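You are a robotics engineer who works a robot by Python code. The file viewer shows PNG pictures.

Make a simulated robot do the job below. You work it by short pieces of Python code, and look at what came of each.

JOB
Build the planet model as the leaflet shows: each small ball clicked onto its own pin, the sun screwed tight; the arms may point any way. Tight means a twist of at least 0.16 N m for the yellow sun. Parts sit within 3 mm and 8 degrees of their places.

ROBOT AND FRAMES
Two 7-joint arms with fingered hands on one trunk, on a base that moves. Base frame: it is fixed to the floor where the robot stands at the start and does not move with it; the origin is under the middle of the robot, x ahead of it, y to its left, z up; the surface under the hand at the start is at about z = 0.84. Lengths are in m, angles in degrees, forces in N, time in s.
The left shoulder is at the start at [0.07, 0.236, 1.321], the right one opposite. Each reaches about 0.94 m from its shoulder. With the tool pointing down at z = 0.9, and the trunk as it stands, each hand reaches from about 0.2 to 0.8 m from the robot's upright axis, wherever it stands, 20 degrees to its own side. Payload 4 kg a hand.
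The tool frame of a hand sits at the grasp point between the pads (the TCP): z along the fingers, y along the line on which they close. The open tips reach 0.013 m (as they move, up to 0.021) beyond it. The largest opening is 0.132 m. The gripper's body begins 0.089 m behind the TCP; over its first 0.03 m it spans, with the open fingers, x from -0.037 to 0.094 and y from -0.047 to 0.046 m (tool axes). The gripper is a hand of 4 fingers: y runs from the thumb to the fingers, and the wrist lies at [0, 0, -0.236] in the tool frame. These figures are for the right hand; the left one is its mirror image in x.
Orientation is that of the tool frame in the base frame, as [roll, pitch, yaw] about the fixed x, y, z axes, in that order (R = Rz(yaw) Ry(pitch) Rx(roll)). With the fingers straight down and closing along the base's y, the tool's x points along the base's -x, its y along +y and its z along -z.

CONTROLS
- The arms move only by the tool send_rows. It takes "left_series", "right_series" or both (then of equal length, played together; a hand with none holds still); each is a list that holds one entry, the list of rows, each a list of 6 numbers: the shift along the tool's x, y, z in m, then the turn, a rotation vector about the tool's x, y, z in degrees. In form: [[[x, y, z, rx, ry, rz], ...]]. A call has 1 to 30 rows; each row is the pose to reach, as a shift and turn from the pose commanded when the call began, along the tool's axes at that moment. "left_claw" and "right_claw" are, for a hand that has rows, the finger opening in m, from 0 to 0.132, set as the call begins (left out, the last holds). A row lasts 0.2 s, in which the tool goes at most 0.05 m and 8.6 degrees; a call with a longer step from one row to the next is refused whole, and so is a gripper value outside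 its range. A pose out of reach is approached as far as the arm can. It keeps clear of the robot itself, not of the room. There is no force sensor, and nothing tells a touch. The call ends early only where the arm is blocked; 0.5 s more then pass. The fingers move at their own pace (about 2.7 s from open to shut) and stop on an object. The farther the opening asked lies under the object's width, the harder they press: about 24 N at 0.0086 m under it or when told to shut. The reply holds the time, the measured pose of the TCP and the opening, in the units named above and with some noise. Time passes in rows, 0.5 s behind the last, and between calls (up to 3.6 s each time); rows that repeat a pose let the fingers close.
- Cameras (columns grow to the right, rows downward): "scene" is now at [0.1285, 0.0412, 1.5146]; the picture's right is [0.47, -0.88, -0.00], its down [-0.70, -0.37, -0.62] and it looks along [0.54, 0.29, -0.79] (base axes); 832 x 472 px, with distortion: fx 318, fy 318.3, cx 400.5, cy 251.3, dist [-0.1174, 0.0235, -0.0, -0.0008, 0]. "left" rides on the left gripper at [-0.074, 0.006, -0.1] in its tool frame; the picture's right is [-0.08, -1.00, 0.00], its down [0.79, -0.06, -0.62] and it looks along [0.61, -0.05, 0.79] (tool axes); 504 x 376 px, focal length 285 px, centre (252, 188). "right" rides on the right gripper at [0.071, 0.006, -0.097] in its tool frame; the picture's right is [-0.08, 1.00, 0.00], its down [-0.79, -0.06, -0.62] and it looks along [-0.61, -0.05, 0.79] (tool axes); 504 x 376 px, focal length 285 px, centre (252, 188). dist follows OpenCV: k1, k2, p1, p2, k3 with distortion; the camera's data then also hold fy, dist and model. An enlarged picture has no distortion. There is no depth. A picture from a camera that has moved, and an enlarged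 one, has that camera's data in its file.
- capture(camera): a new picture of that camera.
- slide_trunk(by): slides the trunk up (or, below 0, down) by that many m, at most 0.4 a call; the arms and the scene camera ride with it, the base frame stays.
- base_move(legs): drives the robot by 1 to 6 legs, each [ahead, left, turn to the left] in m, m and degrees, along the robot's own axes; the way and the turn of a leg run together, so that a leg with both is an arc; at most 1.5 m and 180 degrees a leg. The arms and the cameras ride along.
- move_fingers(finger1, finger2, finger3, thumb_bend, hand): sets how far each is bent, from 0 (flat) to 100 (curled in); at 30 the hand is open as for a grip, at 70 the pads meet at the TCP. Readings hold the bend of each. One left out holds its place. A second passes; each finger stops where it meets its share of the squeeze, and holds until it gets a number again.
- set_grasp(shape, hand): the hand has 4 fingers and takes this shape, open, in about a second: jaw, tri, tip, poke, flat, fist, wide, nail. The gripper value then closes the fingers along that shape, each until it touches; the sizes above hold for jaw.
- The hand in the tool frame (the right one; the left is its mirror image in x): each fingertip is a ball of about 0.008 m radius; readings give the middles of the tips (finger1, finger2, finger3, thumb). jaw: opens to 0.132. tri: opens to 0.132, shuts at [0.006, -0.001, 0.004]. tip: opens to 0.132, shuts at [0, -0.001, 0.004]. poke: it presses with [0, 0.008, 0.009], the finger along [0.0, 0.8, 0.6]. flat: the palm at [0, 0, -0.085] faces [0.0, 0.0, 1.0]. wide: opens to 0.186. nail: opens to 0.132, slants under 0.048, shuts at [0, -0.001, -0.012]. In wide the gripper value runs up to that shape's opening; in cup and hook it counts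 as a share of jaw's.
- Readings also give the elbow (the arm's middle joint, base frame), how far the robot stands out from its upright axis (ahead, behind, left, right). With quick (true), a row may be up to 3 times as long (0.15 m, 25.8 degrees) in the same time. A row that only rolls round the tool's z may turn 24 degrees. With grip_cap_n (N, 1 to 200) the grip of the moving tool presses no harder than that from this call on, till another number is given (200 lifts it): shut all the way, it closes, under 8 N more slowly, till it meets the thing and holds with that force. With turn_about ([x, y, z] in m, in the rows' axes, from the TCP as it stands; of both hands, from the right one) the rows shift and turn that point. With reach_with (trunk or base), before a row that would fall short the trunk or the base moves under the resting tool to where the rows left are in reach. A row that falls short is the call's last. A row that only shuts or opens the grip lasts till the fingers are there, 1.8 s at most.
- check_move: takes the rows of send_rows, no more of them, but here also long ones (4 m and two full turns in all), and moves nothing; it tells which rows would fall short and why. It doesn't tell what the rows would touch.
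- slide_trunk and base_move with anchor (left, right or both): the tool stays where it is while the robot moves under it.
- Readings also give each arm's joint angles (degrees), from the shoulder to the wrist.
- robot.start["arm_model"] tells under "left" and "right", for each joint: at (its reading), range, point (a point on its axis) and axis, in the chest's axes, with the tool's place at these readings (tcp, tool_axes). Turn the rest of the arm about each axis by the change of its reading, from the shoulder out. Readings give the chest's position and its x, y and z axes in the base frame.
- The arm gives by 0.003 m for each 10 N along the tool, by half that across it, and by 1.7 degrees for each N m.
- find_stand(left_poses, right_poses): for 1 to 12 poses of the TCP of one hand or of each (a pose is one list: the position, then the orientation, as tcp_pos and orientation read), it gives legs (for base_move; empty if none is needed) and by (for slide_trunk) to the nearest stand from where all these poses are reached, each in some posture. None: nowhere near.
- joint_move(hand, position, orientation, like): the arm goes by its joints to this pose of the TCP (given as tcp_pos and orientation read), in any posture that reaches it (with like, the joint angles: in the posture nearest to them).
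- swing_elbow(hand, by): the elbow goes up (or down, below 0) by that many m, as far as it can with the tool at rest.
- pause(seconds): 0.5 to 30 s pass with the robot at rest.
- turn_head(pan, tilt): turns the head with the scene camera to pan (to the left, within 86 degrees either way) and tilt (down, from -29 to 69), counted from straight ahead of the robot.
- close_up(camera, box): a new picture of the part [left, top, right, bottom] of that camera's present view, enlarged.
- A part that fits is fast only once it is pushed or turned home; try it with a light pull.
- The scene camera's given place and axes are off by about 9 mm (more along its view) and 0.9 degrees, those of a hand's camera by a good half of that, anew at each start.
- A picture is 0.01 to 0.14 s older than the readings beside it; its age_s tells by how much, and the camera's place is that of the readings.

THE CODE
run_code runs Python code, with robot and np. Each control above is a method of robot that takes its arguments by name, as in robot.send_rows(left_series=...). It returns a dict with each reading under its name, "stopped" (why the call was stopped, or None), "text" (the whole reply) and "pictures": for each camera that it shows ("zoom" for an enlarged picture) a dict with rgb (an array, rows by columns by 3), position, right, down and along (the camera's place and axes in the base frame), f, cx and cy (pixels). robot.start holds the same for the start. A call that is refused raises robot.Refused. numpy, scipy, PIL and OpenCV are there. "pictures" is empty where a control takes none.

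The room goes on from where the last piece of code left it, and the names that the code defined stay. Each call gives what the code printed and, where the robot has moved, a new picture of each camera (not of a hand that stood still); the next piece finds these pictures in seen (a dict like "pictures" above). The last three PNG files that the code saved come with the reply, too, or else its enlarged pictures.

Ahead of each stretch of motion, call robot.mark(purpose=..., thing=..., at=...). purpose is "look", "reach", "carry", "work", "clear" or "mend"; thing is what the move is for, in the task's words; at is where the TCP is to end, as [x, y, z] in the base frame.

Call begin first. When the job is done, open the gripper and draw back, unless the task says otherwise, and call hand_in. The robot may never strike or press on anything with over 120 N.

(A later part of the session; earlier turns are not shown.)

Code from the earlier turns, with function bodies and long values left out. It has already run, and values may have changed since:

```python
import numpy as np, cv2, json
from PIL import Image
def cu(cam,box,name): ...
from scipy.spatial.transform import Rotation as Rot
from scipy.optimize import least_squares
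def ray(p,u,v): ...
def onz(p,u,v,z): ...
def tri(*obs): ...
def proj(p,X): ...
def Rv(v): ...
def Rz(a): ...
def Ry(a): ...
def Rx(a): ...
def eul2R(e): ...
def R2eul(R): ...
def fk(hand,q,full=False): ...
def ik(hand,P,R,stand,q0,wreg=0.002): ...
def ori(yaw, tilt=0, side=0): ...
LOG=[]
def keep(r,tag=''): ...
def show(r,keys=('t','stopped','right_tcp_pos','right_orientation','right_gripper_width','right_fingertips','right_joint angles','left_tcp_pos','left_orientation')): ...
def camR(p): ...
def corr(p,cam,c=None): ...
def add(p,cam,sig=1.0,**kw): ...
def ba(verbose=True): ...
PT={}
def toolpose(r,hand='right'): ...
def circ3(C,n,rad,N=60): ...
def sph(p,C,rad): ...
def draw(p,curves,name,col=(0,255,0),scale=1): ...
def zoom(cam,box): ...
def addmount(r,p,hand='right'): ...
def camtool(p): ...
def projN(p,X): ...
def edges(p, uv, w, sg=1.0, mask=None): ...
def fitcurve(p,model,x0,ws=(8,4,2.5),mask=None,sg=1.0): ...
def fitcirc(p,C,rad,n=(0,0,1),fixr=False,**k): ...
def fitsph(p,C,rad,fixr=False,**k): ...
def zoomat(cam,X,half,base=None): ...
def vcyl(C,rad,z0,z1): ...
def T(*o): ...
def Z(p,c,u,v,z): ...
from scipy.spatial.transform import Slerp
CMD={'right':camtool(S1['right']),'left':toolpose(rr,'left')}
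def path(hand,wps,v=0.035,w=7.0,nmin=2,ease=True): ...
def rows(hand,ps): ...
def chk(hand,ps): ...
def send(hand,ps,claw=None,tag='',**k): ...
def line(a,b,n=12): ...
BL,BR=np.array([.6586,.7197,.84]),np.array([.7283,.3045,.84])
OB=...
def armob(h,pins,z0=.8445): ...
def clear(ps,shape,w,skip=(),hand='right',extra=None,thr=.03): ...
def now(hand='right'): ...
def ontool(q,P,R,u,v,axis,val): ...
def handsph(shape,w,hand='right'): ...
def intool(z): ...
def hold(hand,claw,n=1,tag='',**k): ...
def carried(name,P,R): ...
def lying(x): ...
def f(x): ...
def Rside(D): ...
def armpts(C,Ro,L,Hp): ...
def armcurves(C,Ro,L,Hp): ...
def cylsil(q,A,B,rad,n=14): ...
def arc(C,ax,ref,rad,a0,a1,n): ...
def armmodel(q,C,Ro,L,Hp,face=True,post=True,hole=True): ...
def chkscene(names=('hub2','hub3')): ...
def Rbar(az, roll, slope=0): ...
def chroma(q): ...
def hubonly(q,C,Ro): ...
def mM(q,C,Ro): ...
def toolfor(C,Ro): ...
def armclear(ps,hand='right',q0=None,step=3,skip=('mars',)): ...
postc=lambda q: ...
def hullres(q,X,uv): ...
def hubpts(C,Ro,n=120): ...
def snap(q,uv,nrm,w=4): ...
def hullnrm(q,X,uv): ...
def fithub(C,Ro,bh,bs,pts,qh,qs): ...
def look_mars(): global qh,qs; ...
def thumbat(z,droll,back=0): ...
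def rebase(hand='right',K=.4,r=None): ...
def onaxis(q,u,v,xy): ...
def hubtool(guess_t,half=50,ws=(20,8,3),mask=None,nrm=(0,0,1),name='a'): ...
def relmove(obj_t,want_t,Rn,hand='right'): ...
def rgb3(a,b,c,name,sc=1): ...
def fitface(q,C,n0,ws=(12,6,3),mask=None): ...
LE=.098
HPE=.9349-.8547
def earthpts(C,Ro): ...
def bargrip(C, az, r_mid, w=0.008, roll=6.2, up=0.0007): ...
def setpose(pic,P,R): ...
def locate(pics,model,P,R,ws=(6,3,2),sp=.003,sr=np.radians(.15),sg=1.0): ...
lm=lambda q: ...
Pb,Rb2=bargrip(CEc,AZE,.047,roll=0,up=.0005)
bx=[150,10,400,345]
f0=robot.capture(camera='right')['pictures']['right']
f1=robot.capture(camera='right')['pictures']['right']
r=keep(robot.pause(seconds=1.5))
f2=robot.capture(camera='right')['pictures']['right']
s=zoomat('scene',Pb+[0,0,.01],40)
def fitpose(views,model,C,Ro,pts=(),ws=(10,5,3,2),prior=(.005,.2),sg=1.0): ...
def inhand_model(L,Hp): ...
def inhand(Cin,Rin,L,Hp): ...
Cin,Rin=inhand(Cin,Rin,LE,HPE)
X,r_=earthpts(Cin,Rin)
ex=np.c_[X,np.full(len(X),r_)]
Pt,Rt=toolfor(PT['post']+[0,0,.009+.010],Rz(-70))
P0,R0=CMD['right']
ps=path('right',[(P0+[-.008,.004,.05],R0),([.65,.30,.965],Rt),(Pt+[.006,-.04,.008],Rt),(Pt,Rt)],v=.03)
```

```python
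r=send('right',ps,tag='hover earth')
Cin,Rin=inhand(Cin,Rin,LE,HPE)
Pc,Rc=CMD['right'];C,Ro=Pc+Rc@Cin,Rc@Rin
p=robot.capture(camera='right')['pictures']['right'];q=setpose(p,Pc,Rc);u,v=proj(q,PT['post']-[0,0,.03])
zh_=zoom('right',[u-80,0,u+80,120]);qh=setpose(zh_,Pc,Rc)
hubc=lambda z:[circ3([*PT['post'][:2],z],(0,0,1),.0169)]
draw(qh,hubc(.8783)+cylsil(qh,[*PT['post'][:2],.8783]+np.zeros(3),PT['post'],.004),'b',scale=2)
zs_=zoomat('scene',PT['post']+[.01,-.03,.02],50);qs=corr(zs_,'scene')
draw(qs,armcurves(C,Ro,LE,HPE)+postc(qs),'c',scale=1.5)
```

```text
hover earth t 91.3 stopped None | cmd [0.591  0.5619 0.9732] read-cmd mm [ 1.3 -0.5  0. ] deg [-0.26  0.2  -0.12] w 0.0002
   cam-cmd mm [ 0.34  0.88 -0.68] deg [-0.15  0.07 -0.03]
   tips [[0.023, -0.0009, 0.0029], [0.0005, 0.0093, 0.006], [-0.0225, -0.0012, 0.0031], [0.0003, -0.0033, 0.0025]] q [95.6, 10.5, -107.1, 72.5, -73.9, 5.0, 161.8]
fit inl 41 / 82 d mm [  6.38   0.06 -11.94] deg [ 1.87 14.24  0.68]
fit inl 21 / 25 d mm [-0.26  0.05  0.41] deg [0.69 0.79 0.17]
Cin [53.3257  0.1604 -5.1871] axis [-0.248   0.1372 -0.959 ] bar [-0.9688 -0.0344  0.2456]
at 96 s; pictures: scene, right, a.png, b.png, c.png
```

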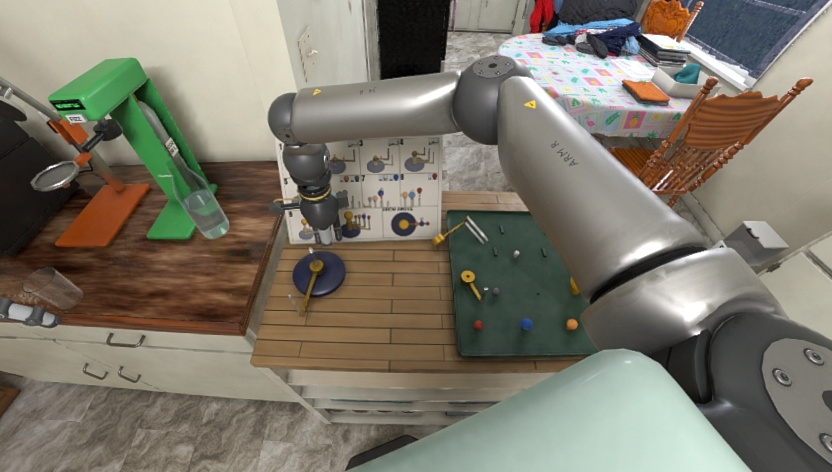

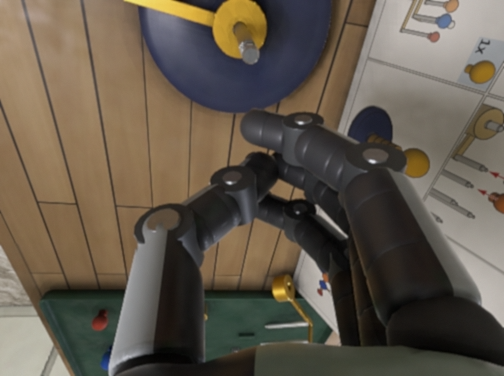

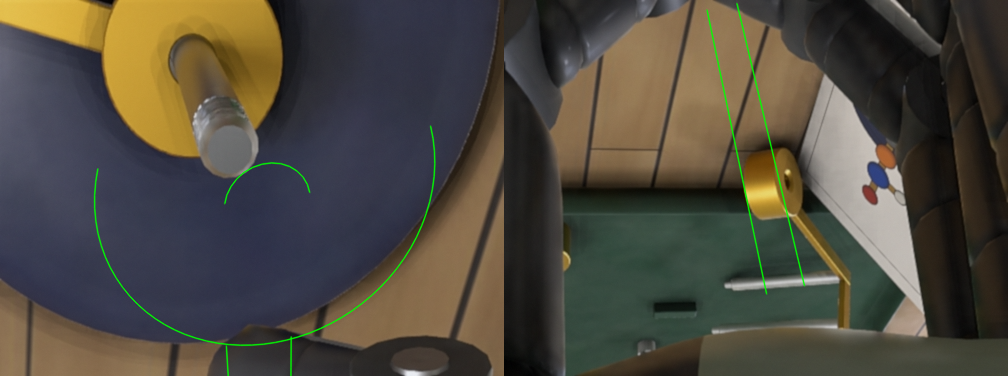

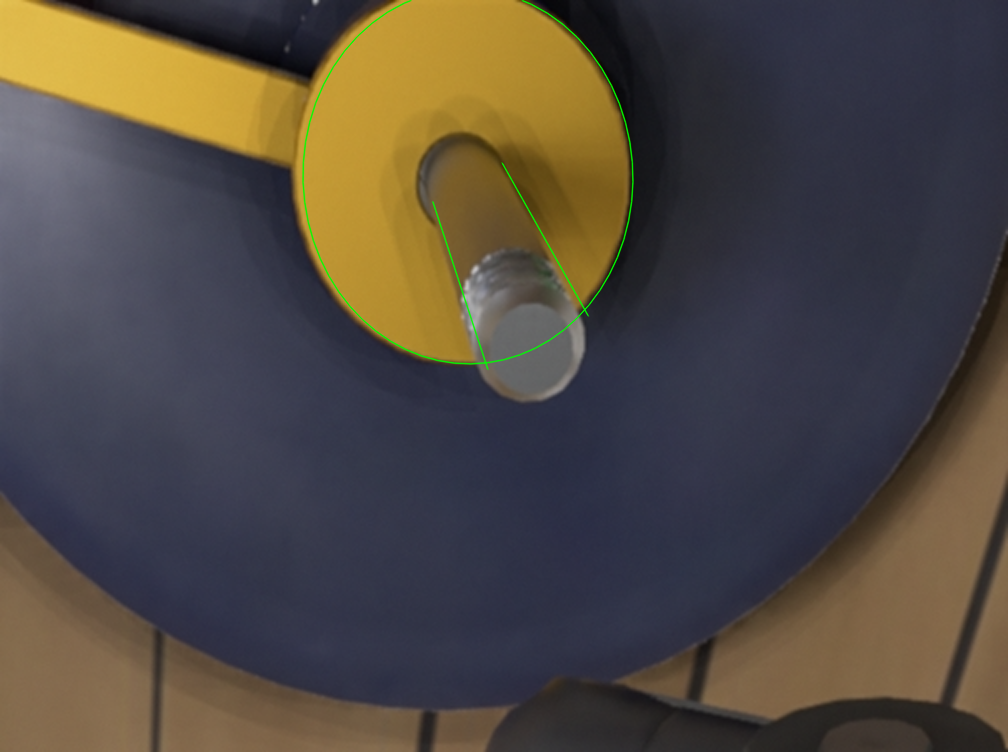

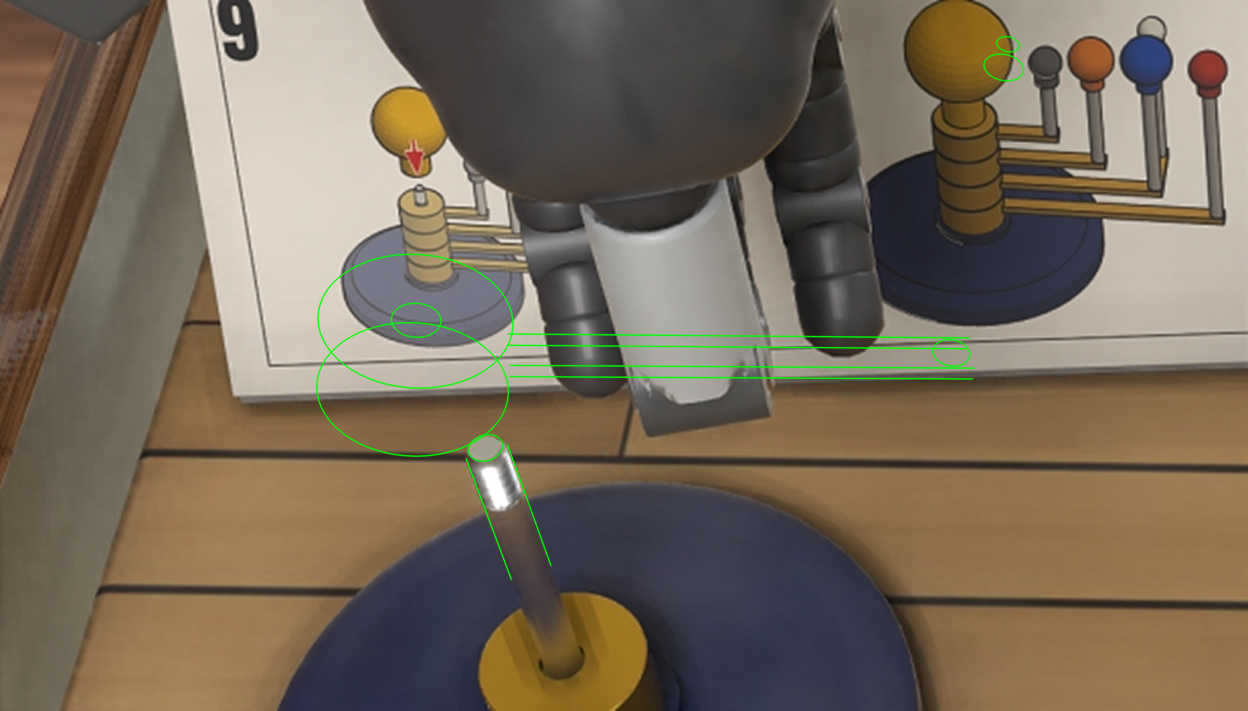

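```python
m=inhand_model(LE,HPE)
for f_ in(f0,f1,f2):
    C,Ro=fitpose([intool(f_)],m,np.array([.0473,0,.0058]),Rx(4.5)@np.diag([-1.,1,-1]),ws=(5,3,2,1.5),sg=.6);print('   hub',C*1e3,'bar at 47',(C+Ro[:,0]*.047)*1e3,'axis',np.degrees(Ro[:2,2]))
e1=cu('scene',[415,200,505,260],'a')
e2=cu('scene',[440,200,600,350],'b')
e3=zoom('right',[240,262,340,345]);Image.fromarray(e3['rgb']).resize((1008,752)).save('c.png')
for t,l in LOG[-12:]: print(t,l['t'],l['right_bend'],l['right_gripper_width'])
```

```text
fit inl 138 / 139 d mm [ 0.09  0.13 -1.61] deg [-3.2   0.59  0.81]
   hub [47.3926  0.1317  4.1871] bar at 47 [ 0.3998 -0.5171  4.6928] axis [-0.6342  1.2958]
fit inl 137 / 138 d mm [ 0.17  0.39 -0.22] deg [ 1.11 -1.29  1.03]
   hub [47.4721  0.388   5.5759] bar at 47 [ 0.4916 -0.4425  4.5077] axis [1.197  5.6118]
fit inl 136 / 136 d mm [ 0.07  0.03 -0.12] deg [ 1.   -1.64  0.67]
   hub [47.3727  0.0345  5.6845] bar at 47 [ 0.3951 -0.5022  4.3375] axis [1.5719 5.502 ]
pinch 70.7 [16.0, 62.0, 13.0, 60.0] 0.0298
lift earth 72.0 [14.0, 61.0, 14.0, 60.0] 0.0299
 73.5 [1.0, 61.0, 1.0, 61.0] 0.0296
rise 74.3 [1.0, 57.0, 1.0, 56.0] 0.045
jaw 75.2 [29.0, 31.0, 29.0, 32.0] 0.1319
over bar 79.7 [65.0, 65.0, 65.0, 64.0] 0.0176
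down bar2 81.0 [65.0, 65.0, 65.0, 64.0] 0.0178
level 82.1 [66.0, 66.0, 65.0, 66.0] 0.0133
grip bar2 83.6 [69.0, 69.0, 69.0, 68.0] 0.0049
lift earth 84.8 [69.0, 69.0, 69.0, 68.0] 0.0047
 86.3 [69.0, 69.0, 69.0, 68.0] 0.0047
hover earth 91.3 [74.0, 69.0, 74.0, 70.0] 0.0002
at 100 s; pictures: a.png, b.png, c.png
```

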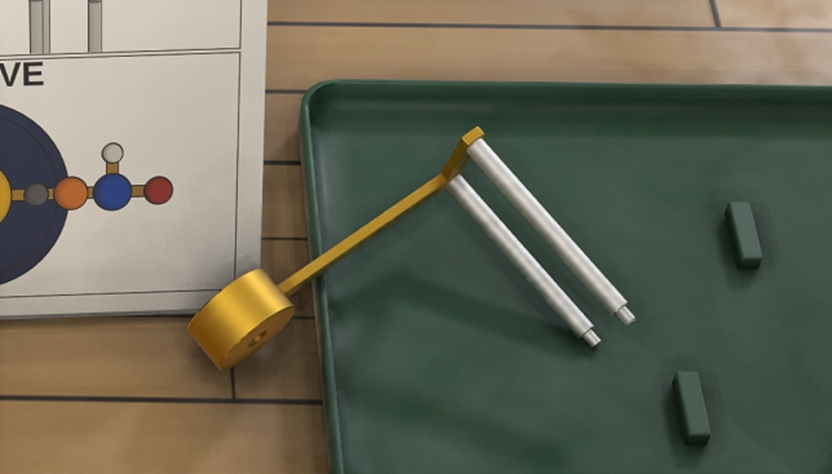

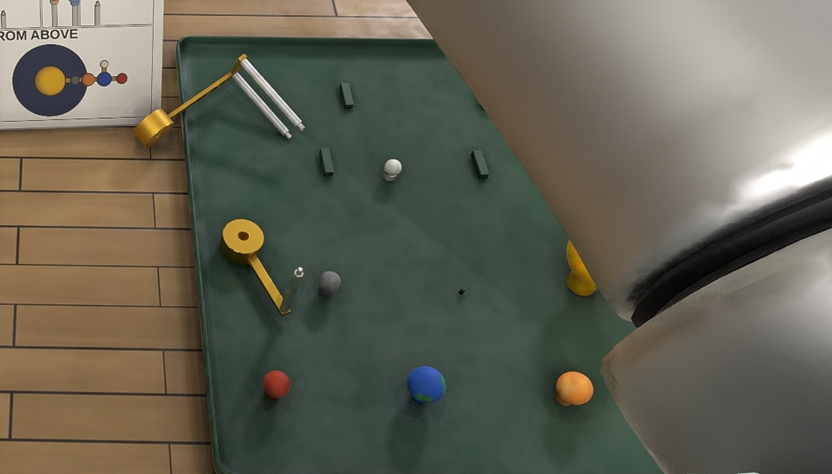

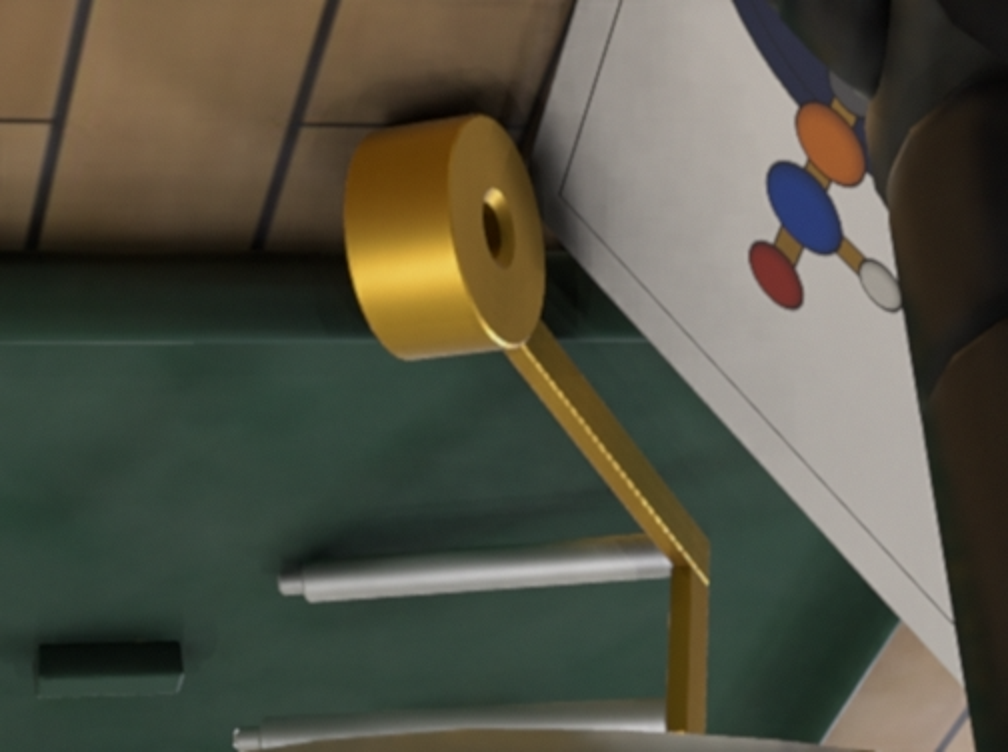

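```python
e1=zoom('scene',[415,200,505,260]);e3=zoom('right',[240,262,340,345])
Pc,Rc=CMD['right']
# register the hand on the post and first hub
pN=robot.capture(camera='right')['pictures']['right']
lmP=lambda q:[np.array(circ3([*PT['post'][:2],.8783],(0,0,1),.0169)),np.array(circ3(PT['post'],(0,0,1),.003,20))]
print(np.abs(e1['rgb'].astype(int)-np.array(Image.open('a.png').convert('RGB')).astype(int)).mean())
Image.fromarray(e1['rgb']).resize((1664,948)).save('a.png');Image.fromarray(e3['rgb']).resize((1008,752)).save('c.png')
qs=corr(e1,'scene');qh=corr(e3,'right')
print('leaf red',np.round(proj(qs,PT['Lred'])),'corner',np.round(proj(qs,BR+[0,0,.003])))
```

```text
0.83598905928811
leaf red [157. 199.] corner [255. 320.]
at 102 s; pictures: a.png, c.png
```

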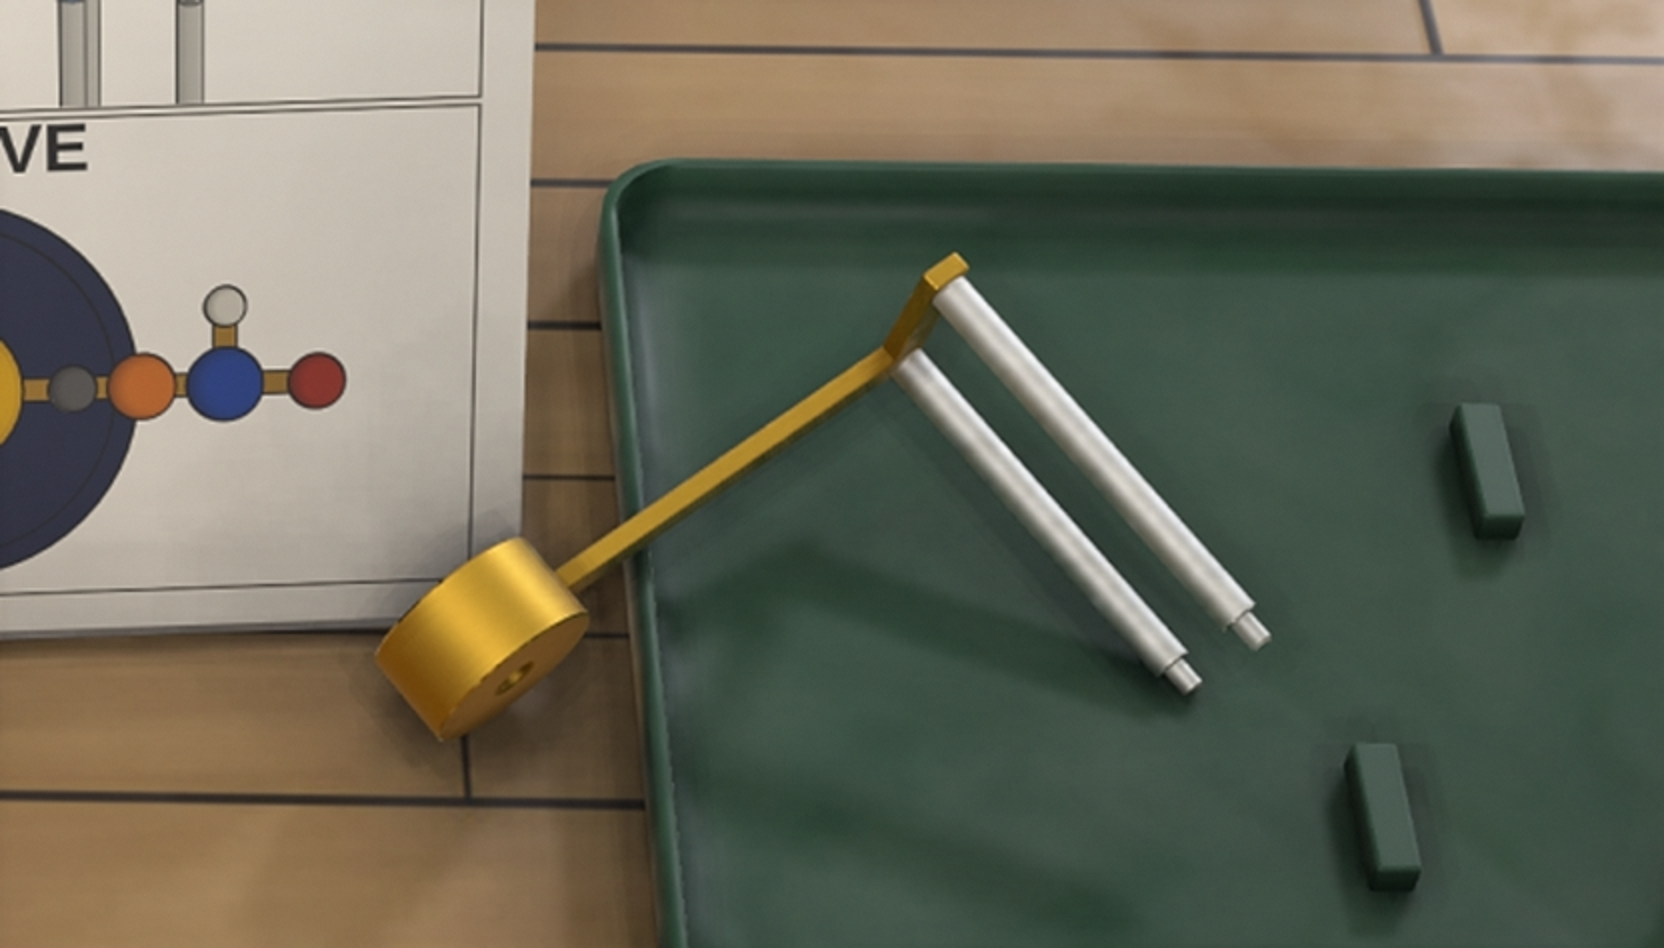

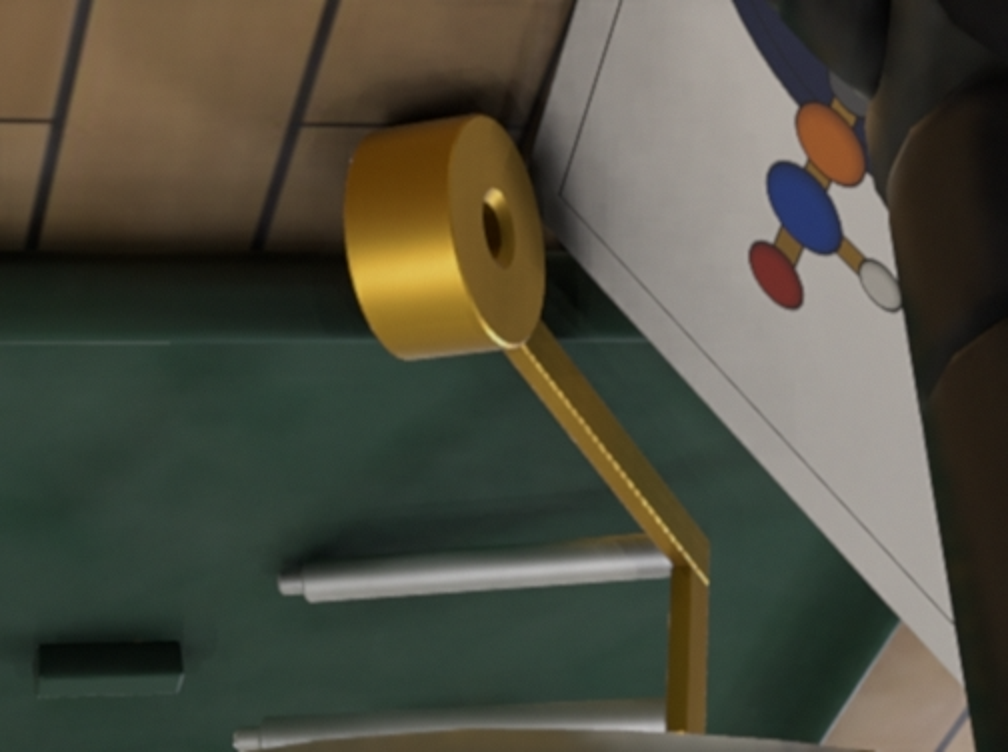

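```python
qh=setpose(e3,Pc,Rc)
PS=[(qs,(0,0,.009),(513,680)),(qs,(LE,0,HPE),(1190,686)),(qs,(LE,.028,HPE+.004),(1260,642)),(qs,(LE,.032,0),(946,270)),(qh,(0,0,-.009),(498,228)),(qh,(LE,0,HPE),(281,586)),(qh,(LE,.028,HPE+.004),(238,741)),(qh,(LE,0,.00175),(668,555))]
def pose6(x): return x[:3],Rv(x[3:])
R00=np.c_[[np.cos(-.7),np.sin(-.7),0],[0,0,1],[np.sin(-.7),-np.cos(-.7),0]]
def f(x):
    C,Ro=pose6(x);return np.concatenate([proj(q,C+Ro@np.array(X))-np.array(uv)/2 for q,X,uv in PS])
s=least_squares(f,np.r_[.71,.30,.857,Rot.from_matrix(R00).as_rotvec()]);print(np.round(s.fun,1))
CE2,RE2=pose6(s.x);print(CE2,RE2,'pin tip',CE2+RE2@[LE,0,HPE])
print('az',np.degrees(np.arctan2(RE2[1,0],RE2[0,0])),'slope',np.degrees(np.arcsin(RE2[2,0])),'post dip',np.degrees(np.arcsin(RE2[2,2])))
# leaflet edge from two views
def planeof(q,a,b):
    o,d1=ray(q,*a);_,d2=ray(q,*b);n=np.cross(d1,d2);return n/np.linalg.norm(n),o
n1,o1=planeof(qs,(535/2,10/2),(521/2,520/2));n2,o2=planeof(qh,(545/2,212/2),(950/2,675/2))
dE=np.cross(n1,n2);dE/=np.linalg.norm(dE)*np.sign(dE[2]);X0=np.linalg.solve(np.array([n1,n2,[0,0,1]]),[n1@o1,n2@o2,.84]);print('leaflet edge',X0,dE,'red now',tri((qs,158,190),(qh,776/2,275/2)),PT['Lred'])
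for r_ in(.026,.049,.072): print(r_,CE2+RE2[:,0]*r_)
```

```text
[-0.1 -0.7  1.1  1.7 -0.   0.7 -0.5  0.3 -1.1 -0.1 -0.8 -0.2 -0.6  0.8  4.4 -0.1]
[0.7151 0.3104 0.8581] [[ 0.6968 -0.2625 -0.6675]
 [-0.7088 -0.11   -0.6967]
 [ 0.1095  0.9586 -0.2628]] pin tip [0.7299 0.185  0.8478]
az -45.4890894888876 slope 6.283919289998355 post dip -15.234377070112785
leaflet edge [0.7333 0.3031 0.84  ] [0.4658 0.0925 0.88  ] red now (array([0.7488, 0.3438, 0.8838]), [0.0002, 0.0002]) [0.7439 0.3438 0.8841]
0.026 [0.7333 0.2919 0.8609]
0.049 [0.7493 0.2756 0.8635]
0.072 [0.7653 0.2593 0.866 ]
at 102 s; pictures: none, as the robot has not moved
```

```python
BR=np.array([.7333,.3031,.84]);UP=dE*.29
OB['leaflet']=(np.array([BL+(BR-BL)*a+UP*b for a in np.linspace(0,1,43) for b in np.linspace(0,1.0,41)]+[BR+UP*b+np.array([.986,.166,0])*c*(1-b)*.2 for b in np.linspace(0,1,26) for c in np.linspace(0,1,15)]),0.002)
td=np.array([np.cos(np.radians(6.5)),np.sin(np.radians(6.5)),0]);tn=np.array([-td[1],td[0],0])
cFL=np.array([.684,.276,.8545])+td*((np.array([.8735,.012,0])-[.684,.276,0])@td)
OB['rim']=(np.vstack([line(cFL,cFL-td*.45,90),line(cFL,cFL-tn*.383,77),line(cFL-tn*.383,cFL-tn*.383-td*.45,90),line(cFL-td*.45,cFL-td*.45-tn*.383,77)]),.002)
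OB['earth']=earthpts(CE2,RE2)
# tool relative to the arm for the moon-pin grip
Rrel=np.c_[[0,0,1.],[-1,0,0],[0,-1,0]];Gp=np.array([LE,.028,.043]);Gt=np.array([0,-.0008,.0032])
def tool_moon(C,Ro): R=Ro@Rrel;return C+Ro@Gp-R@Gt,R
Pm,Rm=tool_moon(CE2,RE2);print(Pm,R2eul(Rm))
robot.mark(purpose='mend',thing='second arm, fallen across the tray rim',at=[float(x) for x in Pm])
rebase(K=.5);P0,R0=CMD['right']
Rmid=Slerp([0,1],Rot.from_matrix([R0,Rm]))(.6).as_matrix()
ps=path('right',[([.63,.34,.985],Rmid),(Pm-Rm[:,2]*.028,Rm)],v=.035,w=7.5)
clear(ps,'jaw',.02,thr=.05);clear([(Pm,Rm)],'jaw',.02,thr=.05);chk('right',ps)
r=send('right',ps,claw=.02,tag='over moon pin',grip_cap_n=200)
p=robot.capture(camera='right')['pictures']['right'];q=setpose(p,*CMD['right'])
def earthcurves(q,C,Ro):
    ex,ey,ez=Ro.T
    return armcurves(C,Ro,LE,HPE)+cylsil(q,C+ex*LE+ez*.003,C+ex*LE+ez*(HPE-.006),.0035)+cylsil(q,C+ex*LE+ey*.028+ez*.003,C+ex*LE+ey*.028+ez*(HPE-.002),.0035)+[circ3(C+ex*LE+ey*.028+ez*(HPE+.004),ez,.002)]
draw(q,earthcurves(q,CE2,RE2),'a',scale=2)
```

```text
[0.746  0.2081 0.8874] [-173.4862   15.2344 -133.7706]
clearances {'post': (0.0299, 0.0, (0.023, 0.018, 0.005)), 'earth': (0.0197, 19.0, (0.0, -0.02, 0.004))}
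clearances {'earth': (0.0055, 0.0, (0.0, -0.02, 0.004)), 'rim': (0.0455, 0.0, (-0.023, 0.018, 0.005))}
20 rows: every row is in reach
right fingertips at the last pose, as now bent (base frame): [[0.725, 0.19, 0.904], [0.735, 0.212, 0.907], [0.755, 0.222, 0.916], [0.742, 0.203, 0.913]]
over moon pin t 109.2 stopped None | cmd [0.7386 0.205  0.9142] read-cmd mm [0.6 0.  0.7] deg [-0.14 -0.24 -0.4 ] w 0.0205
   cam-cmd mm [ 0.04  0.47 -0.54] deg [-0.15 -0.15 -0.26]
   tips [[0.0227, 0.0177, 0.0045], [0.0004, 0.018, 0.005], [-0.0224, 0.018, 0.0056], [0.0002, -0.0198, 0.0041]] q [99.5, 63.8, -123.0, 96.1, -52.1, -9.0, 15.2]
at 109 s; pictures: scene, right, a.png
```

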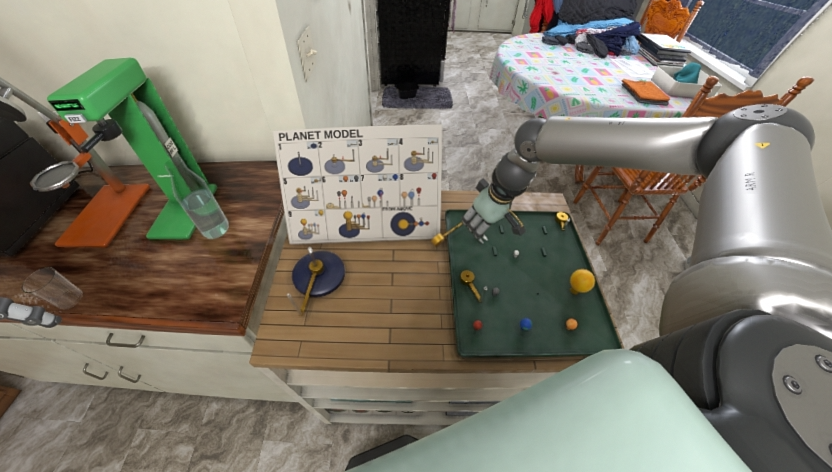

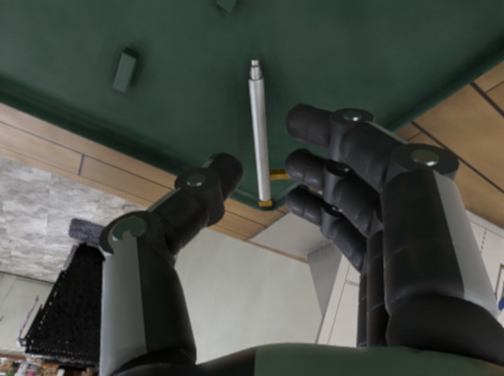

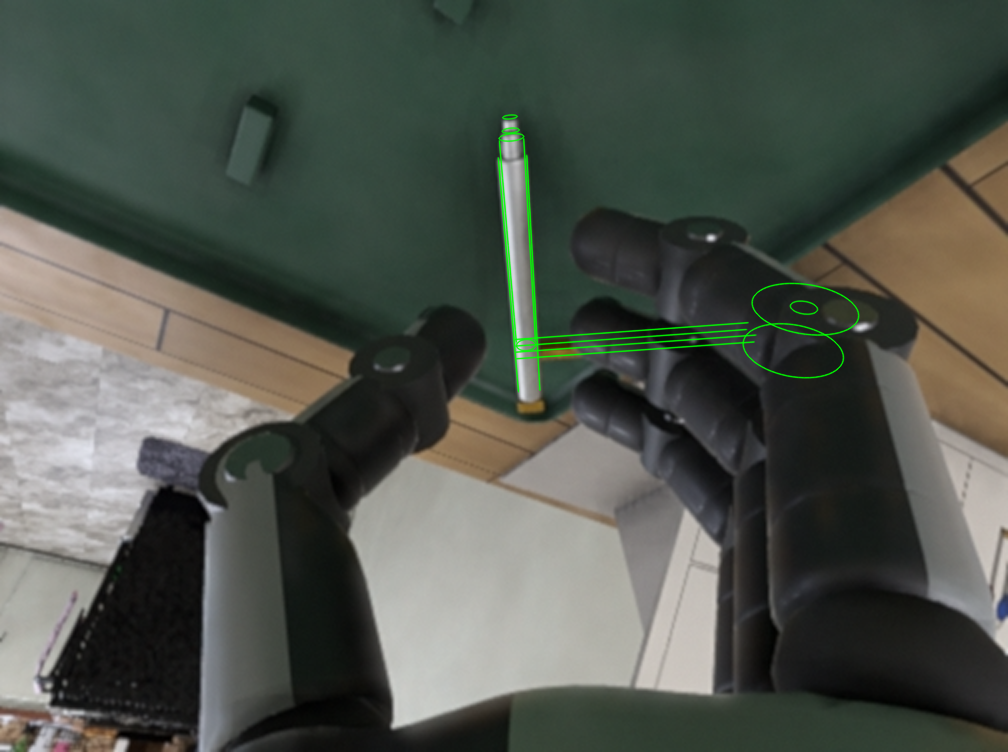

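```python
r=send('right',path('right',[(Pm,Rm)],v=.009),claw=.016,tag='down moon pin')
g=zoom('right',[185,40,345,270]);q=setpose(g,*CMD['right']);draw(q,earthcurves(q,CE2,RE2),'a',scale=2)
s=zoomat('scene',Pm,30);q=corr(s,'scene');Pc,Rc=CMD['right']
q['rgb']=np.clip(255*(s['rgb']/255.)**.7,0,255).astype(np.uint8)
draw(q,earthcurves(q,CE2,RE2)[7:]+[sph(q,Pc+Rc@np.array([x,.016,.0052]),.008) for x in(-.023,0,.023)],'b')
```

```text
down moon pin t 110.2 stopped None | cmd [0.746  0.2081 0.8874] read-cmd mm [1.9 0.2 0.5] deg [-0.14 -0.24 -0.4 ] w 0.0155
   cam-cmd mm [-0.09  0.05 -0.14] deg [-0.14 -0.18 -0.23]
   tips [[0.0237, 0.0155, 0.0043], [0.0003, 0.016, 0.006], [-0.0227, 0.0163, 0.005], [-0.0002, -0.0167, 0.0034]] q [95.5, 61.3, -123.0, 92.1, -48.4, -8.7, 14.2]
at 110 s; pictures: scene, right, a.png, b.png
```

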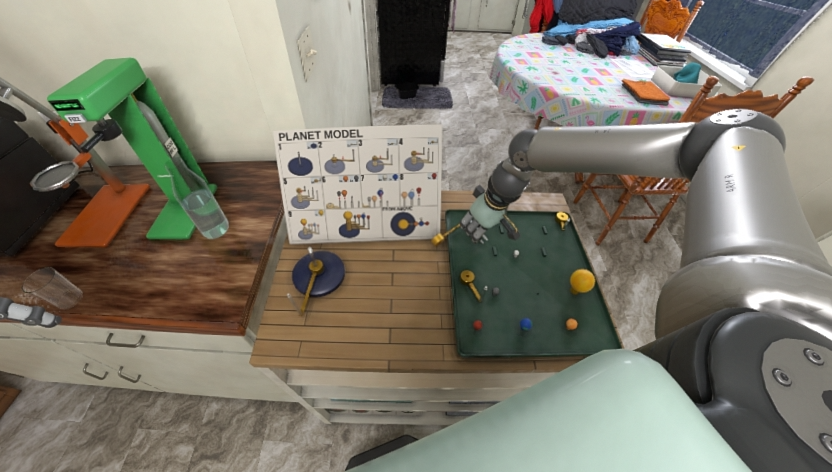

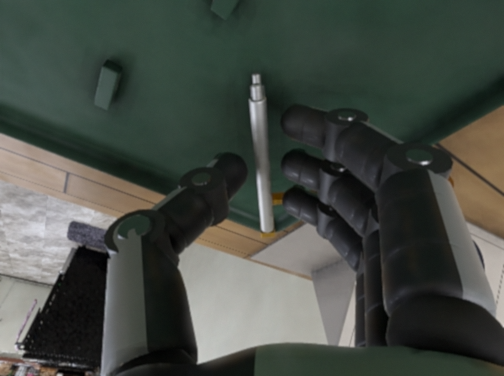

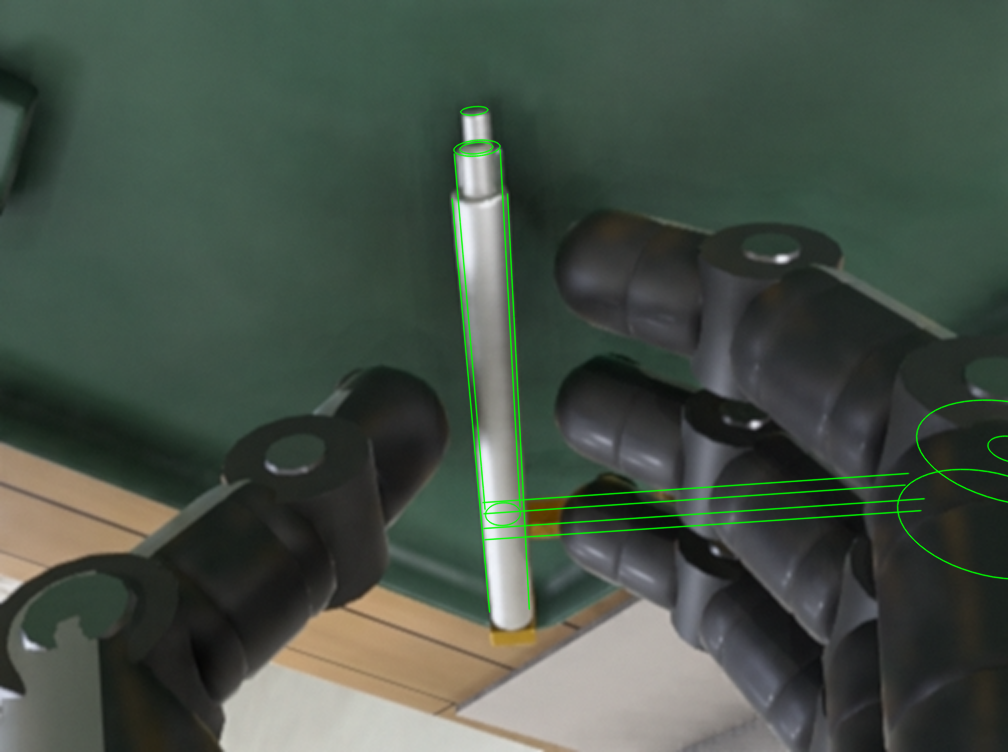

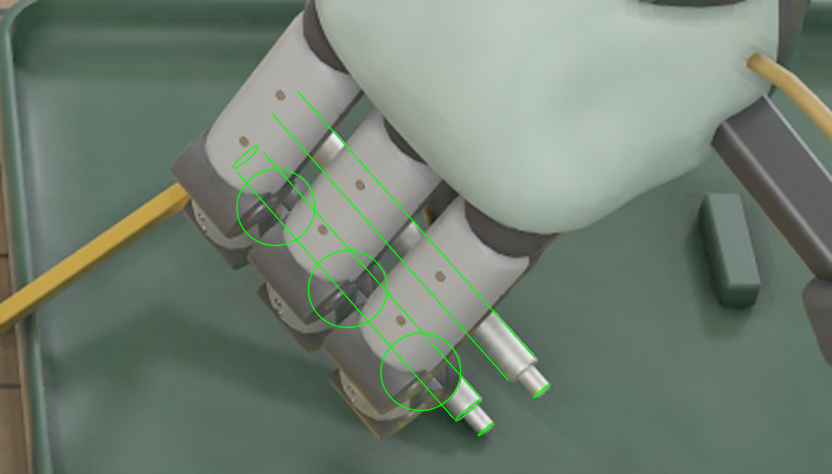

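```python
def lyingpose(xy,az,slope,dip):
    Ro=Rz(az)@Ry(-slope)@Rx(90+dip)
    ez=Ro[:,2];h=.017*np.sqrt(1-ez[2]**2)+.009*abs(ez[2])
    return np.array([xy[0],xy[1],.8392+h]),Ro
print(lyingpose(CE2,-45.5,6.28,15.3),CE2,RE2)
r=send('right',[CMD['right']]*7,claw=0.0,tag='grip moon pin');print(r['right_bend'])
bx=[185,40,345,270];g0=zoom('right',bx)
wp=[tool_moon(*lyingpose([.708,.311],-46.5,10,9)),tool_moon(*lyingpose([.695,.315],-48,12,2))]
r=send('right',path('right',wp,v=.009,w=4),tag='raise end');print(r['right_bend'])
g1=zoom('right',bx);rgb3(g0,g1,g1,'a',2)
s=zoomat('scene',[.72,.25,.87],55);q=corr(s,'scene');draw(q,earthcurves(q,*lyingpose([.695,.315],-48,12,2)),'b')
```

```text
(array([0.7151, 0.3104, 0.858 ]), array([[ 0.6967, -0.2622, -0.6677],
       [-0.709 , -0.1097, -0.6967],
       [ 0.1094,  0.9588, -0.2623]])) [0.7151 0.3104 0.8581] [[ 0.6968 -0.2625 -0.6675]
 [-0.7088 -0.11   -0.6967]
 [ 0.1095  0.9586 -0.2628]]
grip moon pin t 112.5 stopped None | cmd [0.746  0.2081 0.8874] read-cmd mm [1.8 0.3 0.1] deg [-0.15 -0.11 -0.28] w 0.0001
   cam-cmd mm [-0.1   0.1  -0.48] deg [-0.22 -0.21 -0.18]
   tips [[0.0229, -0.0015, 0.0], [-0.0002, 0.0097, 0.0062], [-0.0229, 0.001, 0.0018], [-0.0006, -0.002, -0.0002]] q [95.5, 61.2, -123.1, 92.1, -48.4, -8.8, 14.3]
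[75.0, 69.0, 74.0, 75.0]
raise end t 114.2 stopped None | cmd [0.7217 0.2194 0.9057] read-cmd mm [-0.9 -0.5  1. ] deg [-0.11 -0.02  0.08] w 0.0001
   cam-cmd mm [-0.5  -1.32  0.19] deg [-0.2   0.02  0.12]
   tips [[0.0228, -0.002, 0.0018], [-0.0002, 0.0097, 0.0062], [-0.0223, -0.0006, 0.0015], [0.0, 0.0004, 0.0004]] q [97.5, 49.3, -122.3, 88.4, -67.1, -6.2, 26.5]
[75.0, 69.0, 74.0, 74.0]
at 114 s; pictures: scene, right, a.png, b.png
```

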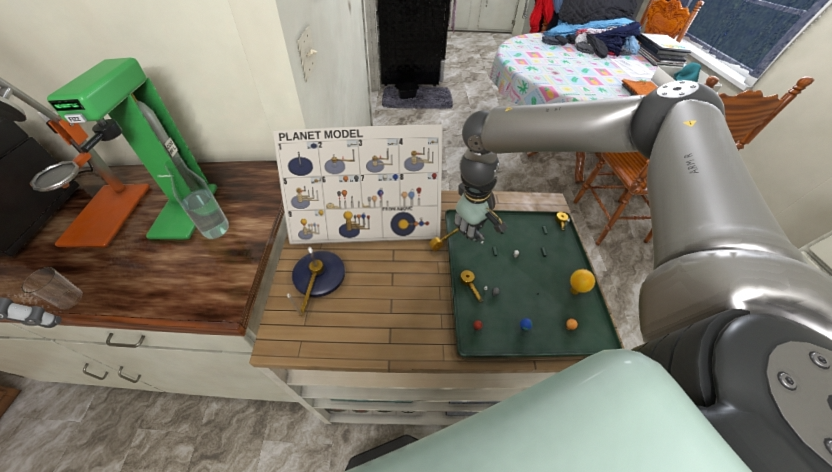

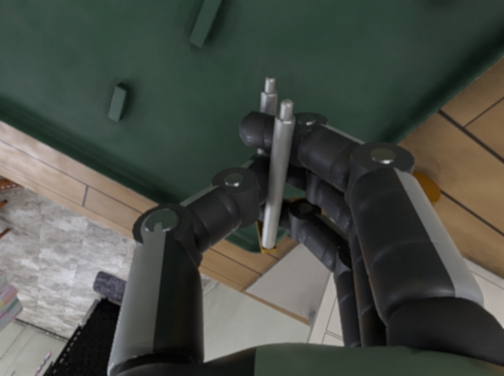

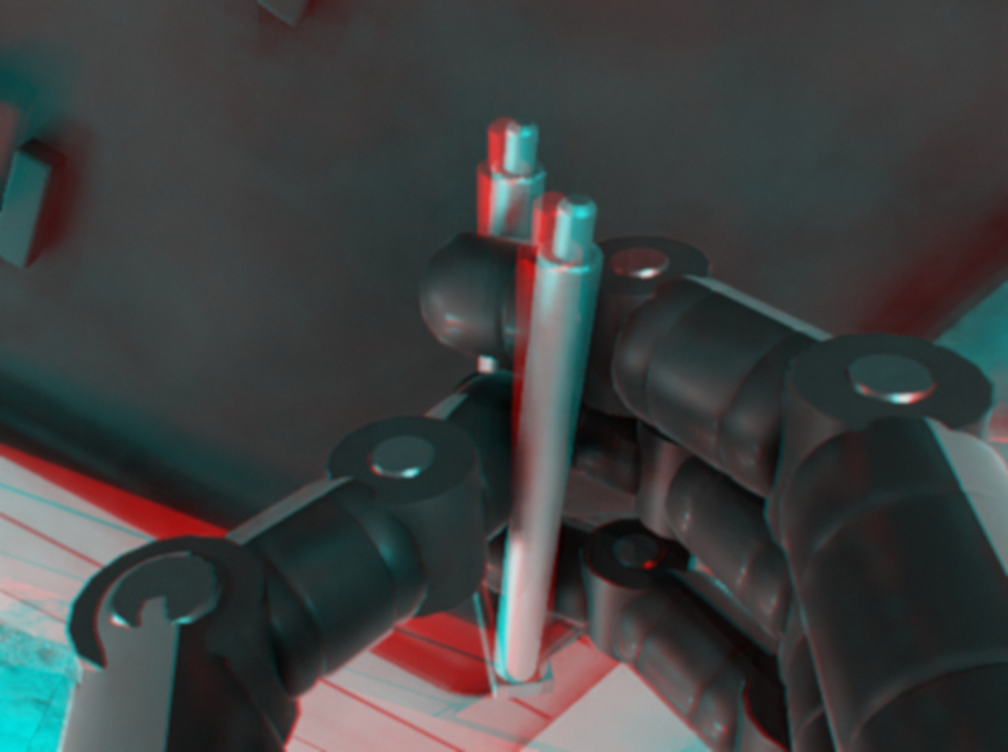

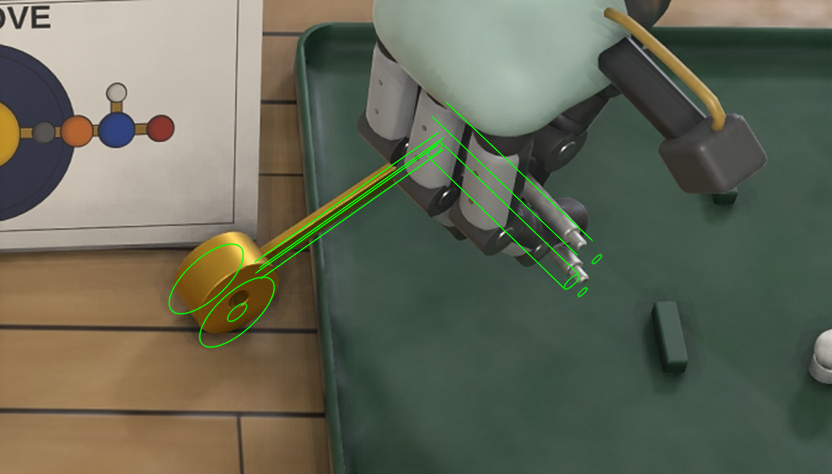

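```python
wp=[tool_moon(*lyingpose([.668,.335],-52,11,2)),tool_moon(*lyingpose([.615,.41],-64,9,1)),tool_moon(*lyingpose([.60,.432],-68,2,0))]
r=send('right',path('right',wp,v=.015,w=4),tag='slide to table');print(r['right_bend'])
s=zoomat('scene',[.61,.37,.86],55);q=corr(s,'scene');draw(q,earthcurves(q,*lyingpose([.60,.432],-68,8,0)),'b')
```

```text
slide to table t 118.4 stopped None | cmd [0.5961 0.3268 0.8908] read-cmd mm [ 0.3 -1.1 -0.8] deg [ 0.04 -0.09  0.1 ] w 0.0001
   cam-cmd mm [-0.64 -0.37 -1.02] deg [0.07 0.11 0.19]
   tips [[0.0224, -0.0027, 0.0002], [-0.0002, 0.0097, 0.0062], [-0.0227, 0.0004, 0.0032], [0.0, 0.0004, 0.0004]] q [92.3, 42.9, -114.7, 100.5, -68.6, -3.5, 64.4]
[75.0, 68.0, 73.0, 74.0]
at 118 s; pictures: scene, right, b.png
```

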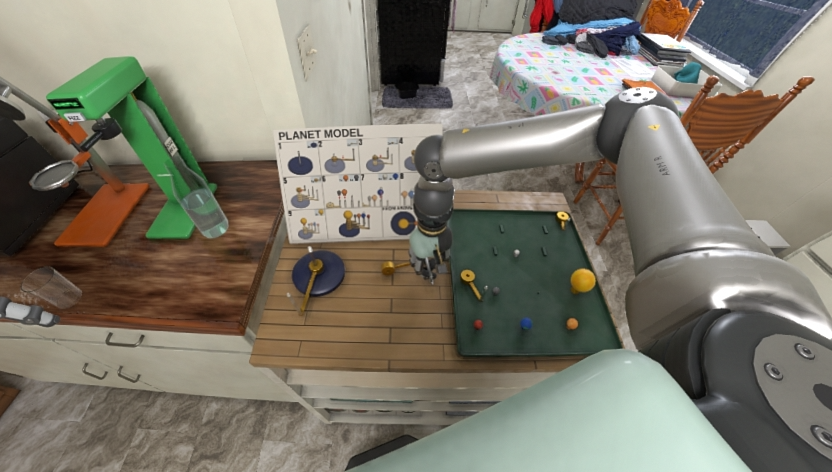

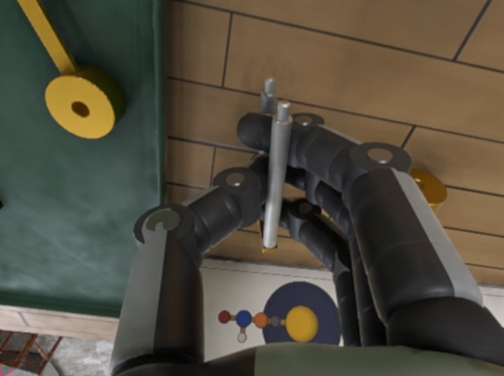

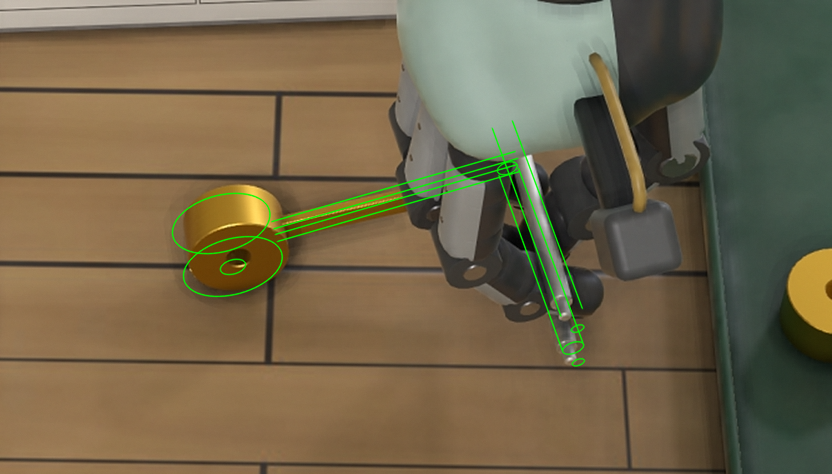

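```python
Pl,Rl=tool_moon(*lyingpose([.60,.432],-68,-5,0));Pl=Pl.copy();Pl[2]=.8635;print(Pl)
r=send('right',path('right',[(Pl,Rl)],v=.009,w=4),tag='lay down')
r=send('right',[(Pl,Rl)]*4+[(Pl+[0,0,z],Rl) for z in(.004,.014,.028,.04)],claw=.03,tag='let go')
s=zoomat('scene',[.61,.37,.86],55);qs=corr(s,'scene');Image.fromarray(s['rgb']).resize((1664,948)).save('b.png')
p=robot.capture(camera='right')['pictures']['right'];qh=setpose(p,*CMD['right'])
draw(qh,earthcurves(qh,*lyingpose([.60,.432],-68,-7.3,0)),'a',scale=2)
```

```text
[0.5974 0.3236 0.8635]
lay down t 119.7 stopped None | cmd [0.5974 0.3236 0.8635] read-cmd mm [2.  0.9 0.1] deg [ 0.34 -0.3   0.  ] w 0.0001
   cam-cmd mm [1.12 0.88 1.05] deg [ 0.28 -0.14  0.16]
   tips [[0.0229, -0.0059, -0.0014], [-0.0002, 0.0097, 0.0062], [-0.0235, -0.0014, 0.0023], [0.0, 0.0004, 0.0004]] q [88.2, 47.9, -114.1, 99.1, -60.3, -2.7, 57.6]
let go t 123.2 stopped None | cmd [0.5974 0.3236 0.9035] read-cmd mm [2.3 2.  1.2] deg [ 0.24 -0.33  0.2 ] w 0.0291
   cam-cmd mm [ 1.5   0.61 -0.34] deg [ 0.24 -0.25  0.16]
   tips [[0.0226, 0.0233, 0.0046], [0.0001, 0.0224, 0.0058], [-0.0233, 0.0229, 0.0044], [-0.0002, -0.0242, 0.0042]] q [91.3, 49.4, -111.9, 102.0, -64.7, -1.2, 59.3]
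at 123 s; pictures: scene, right, b.png, a.png
```

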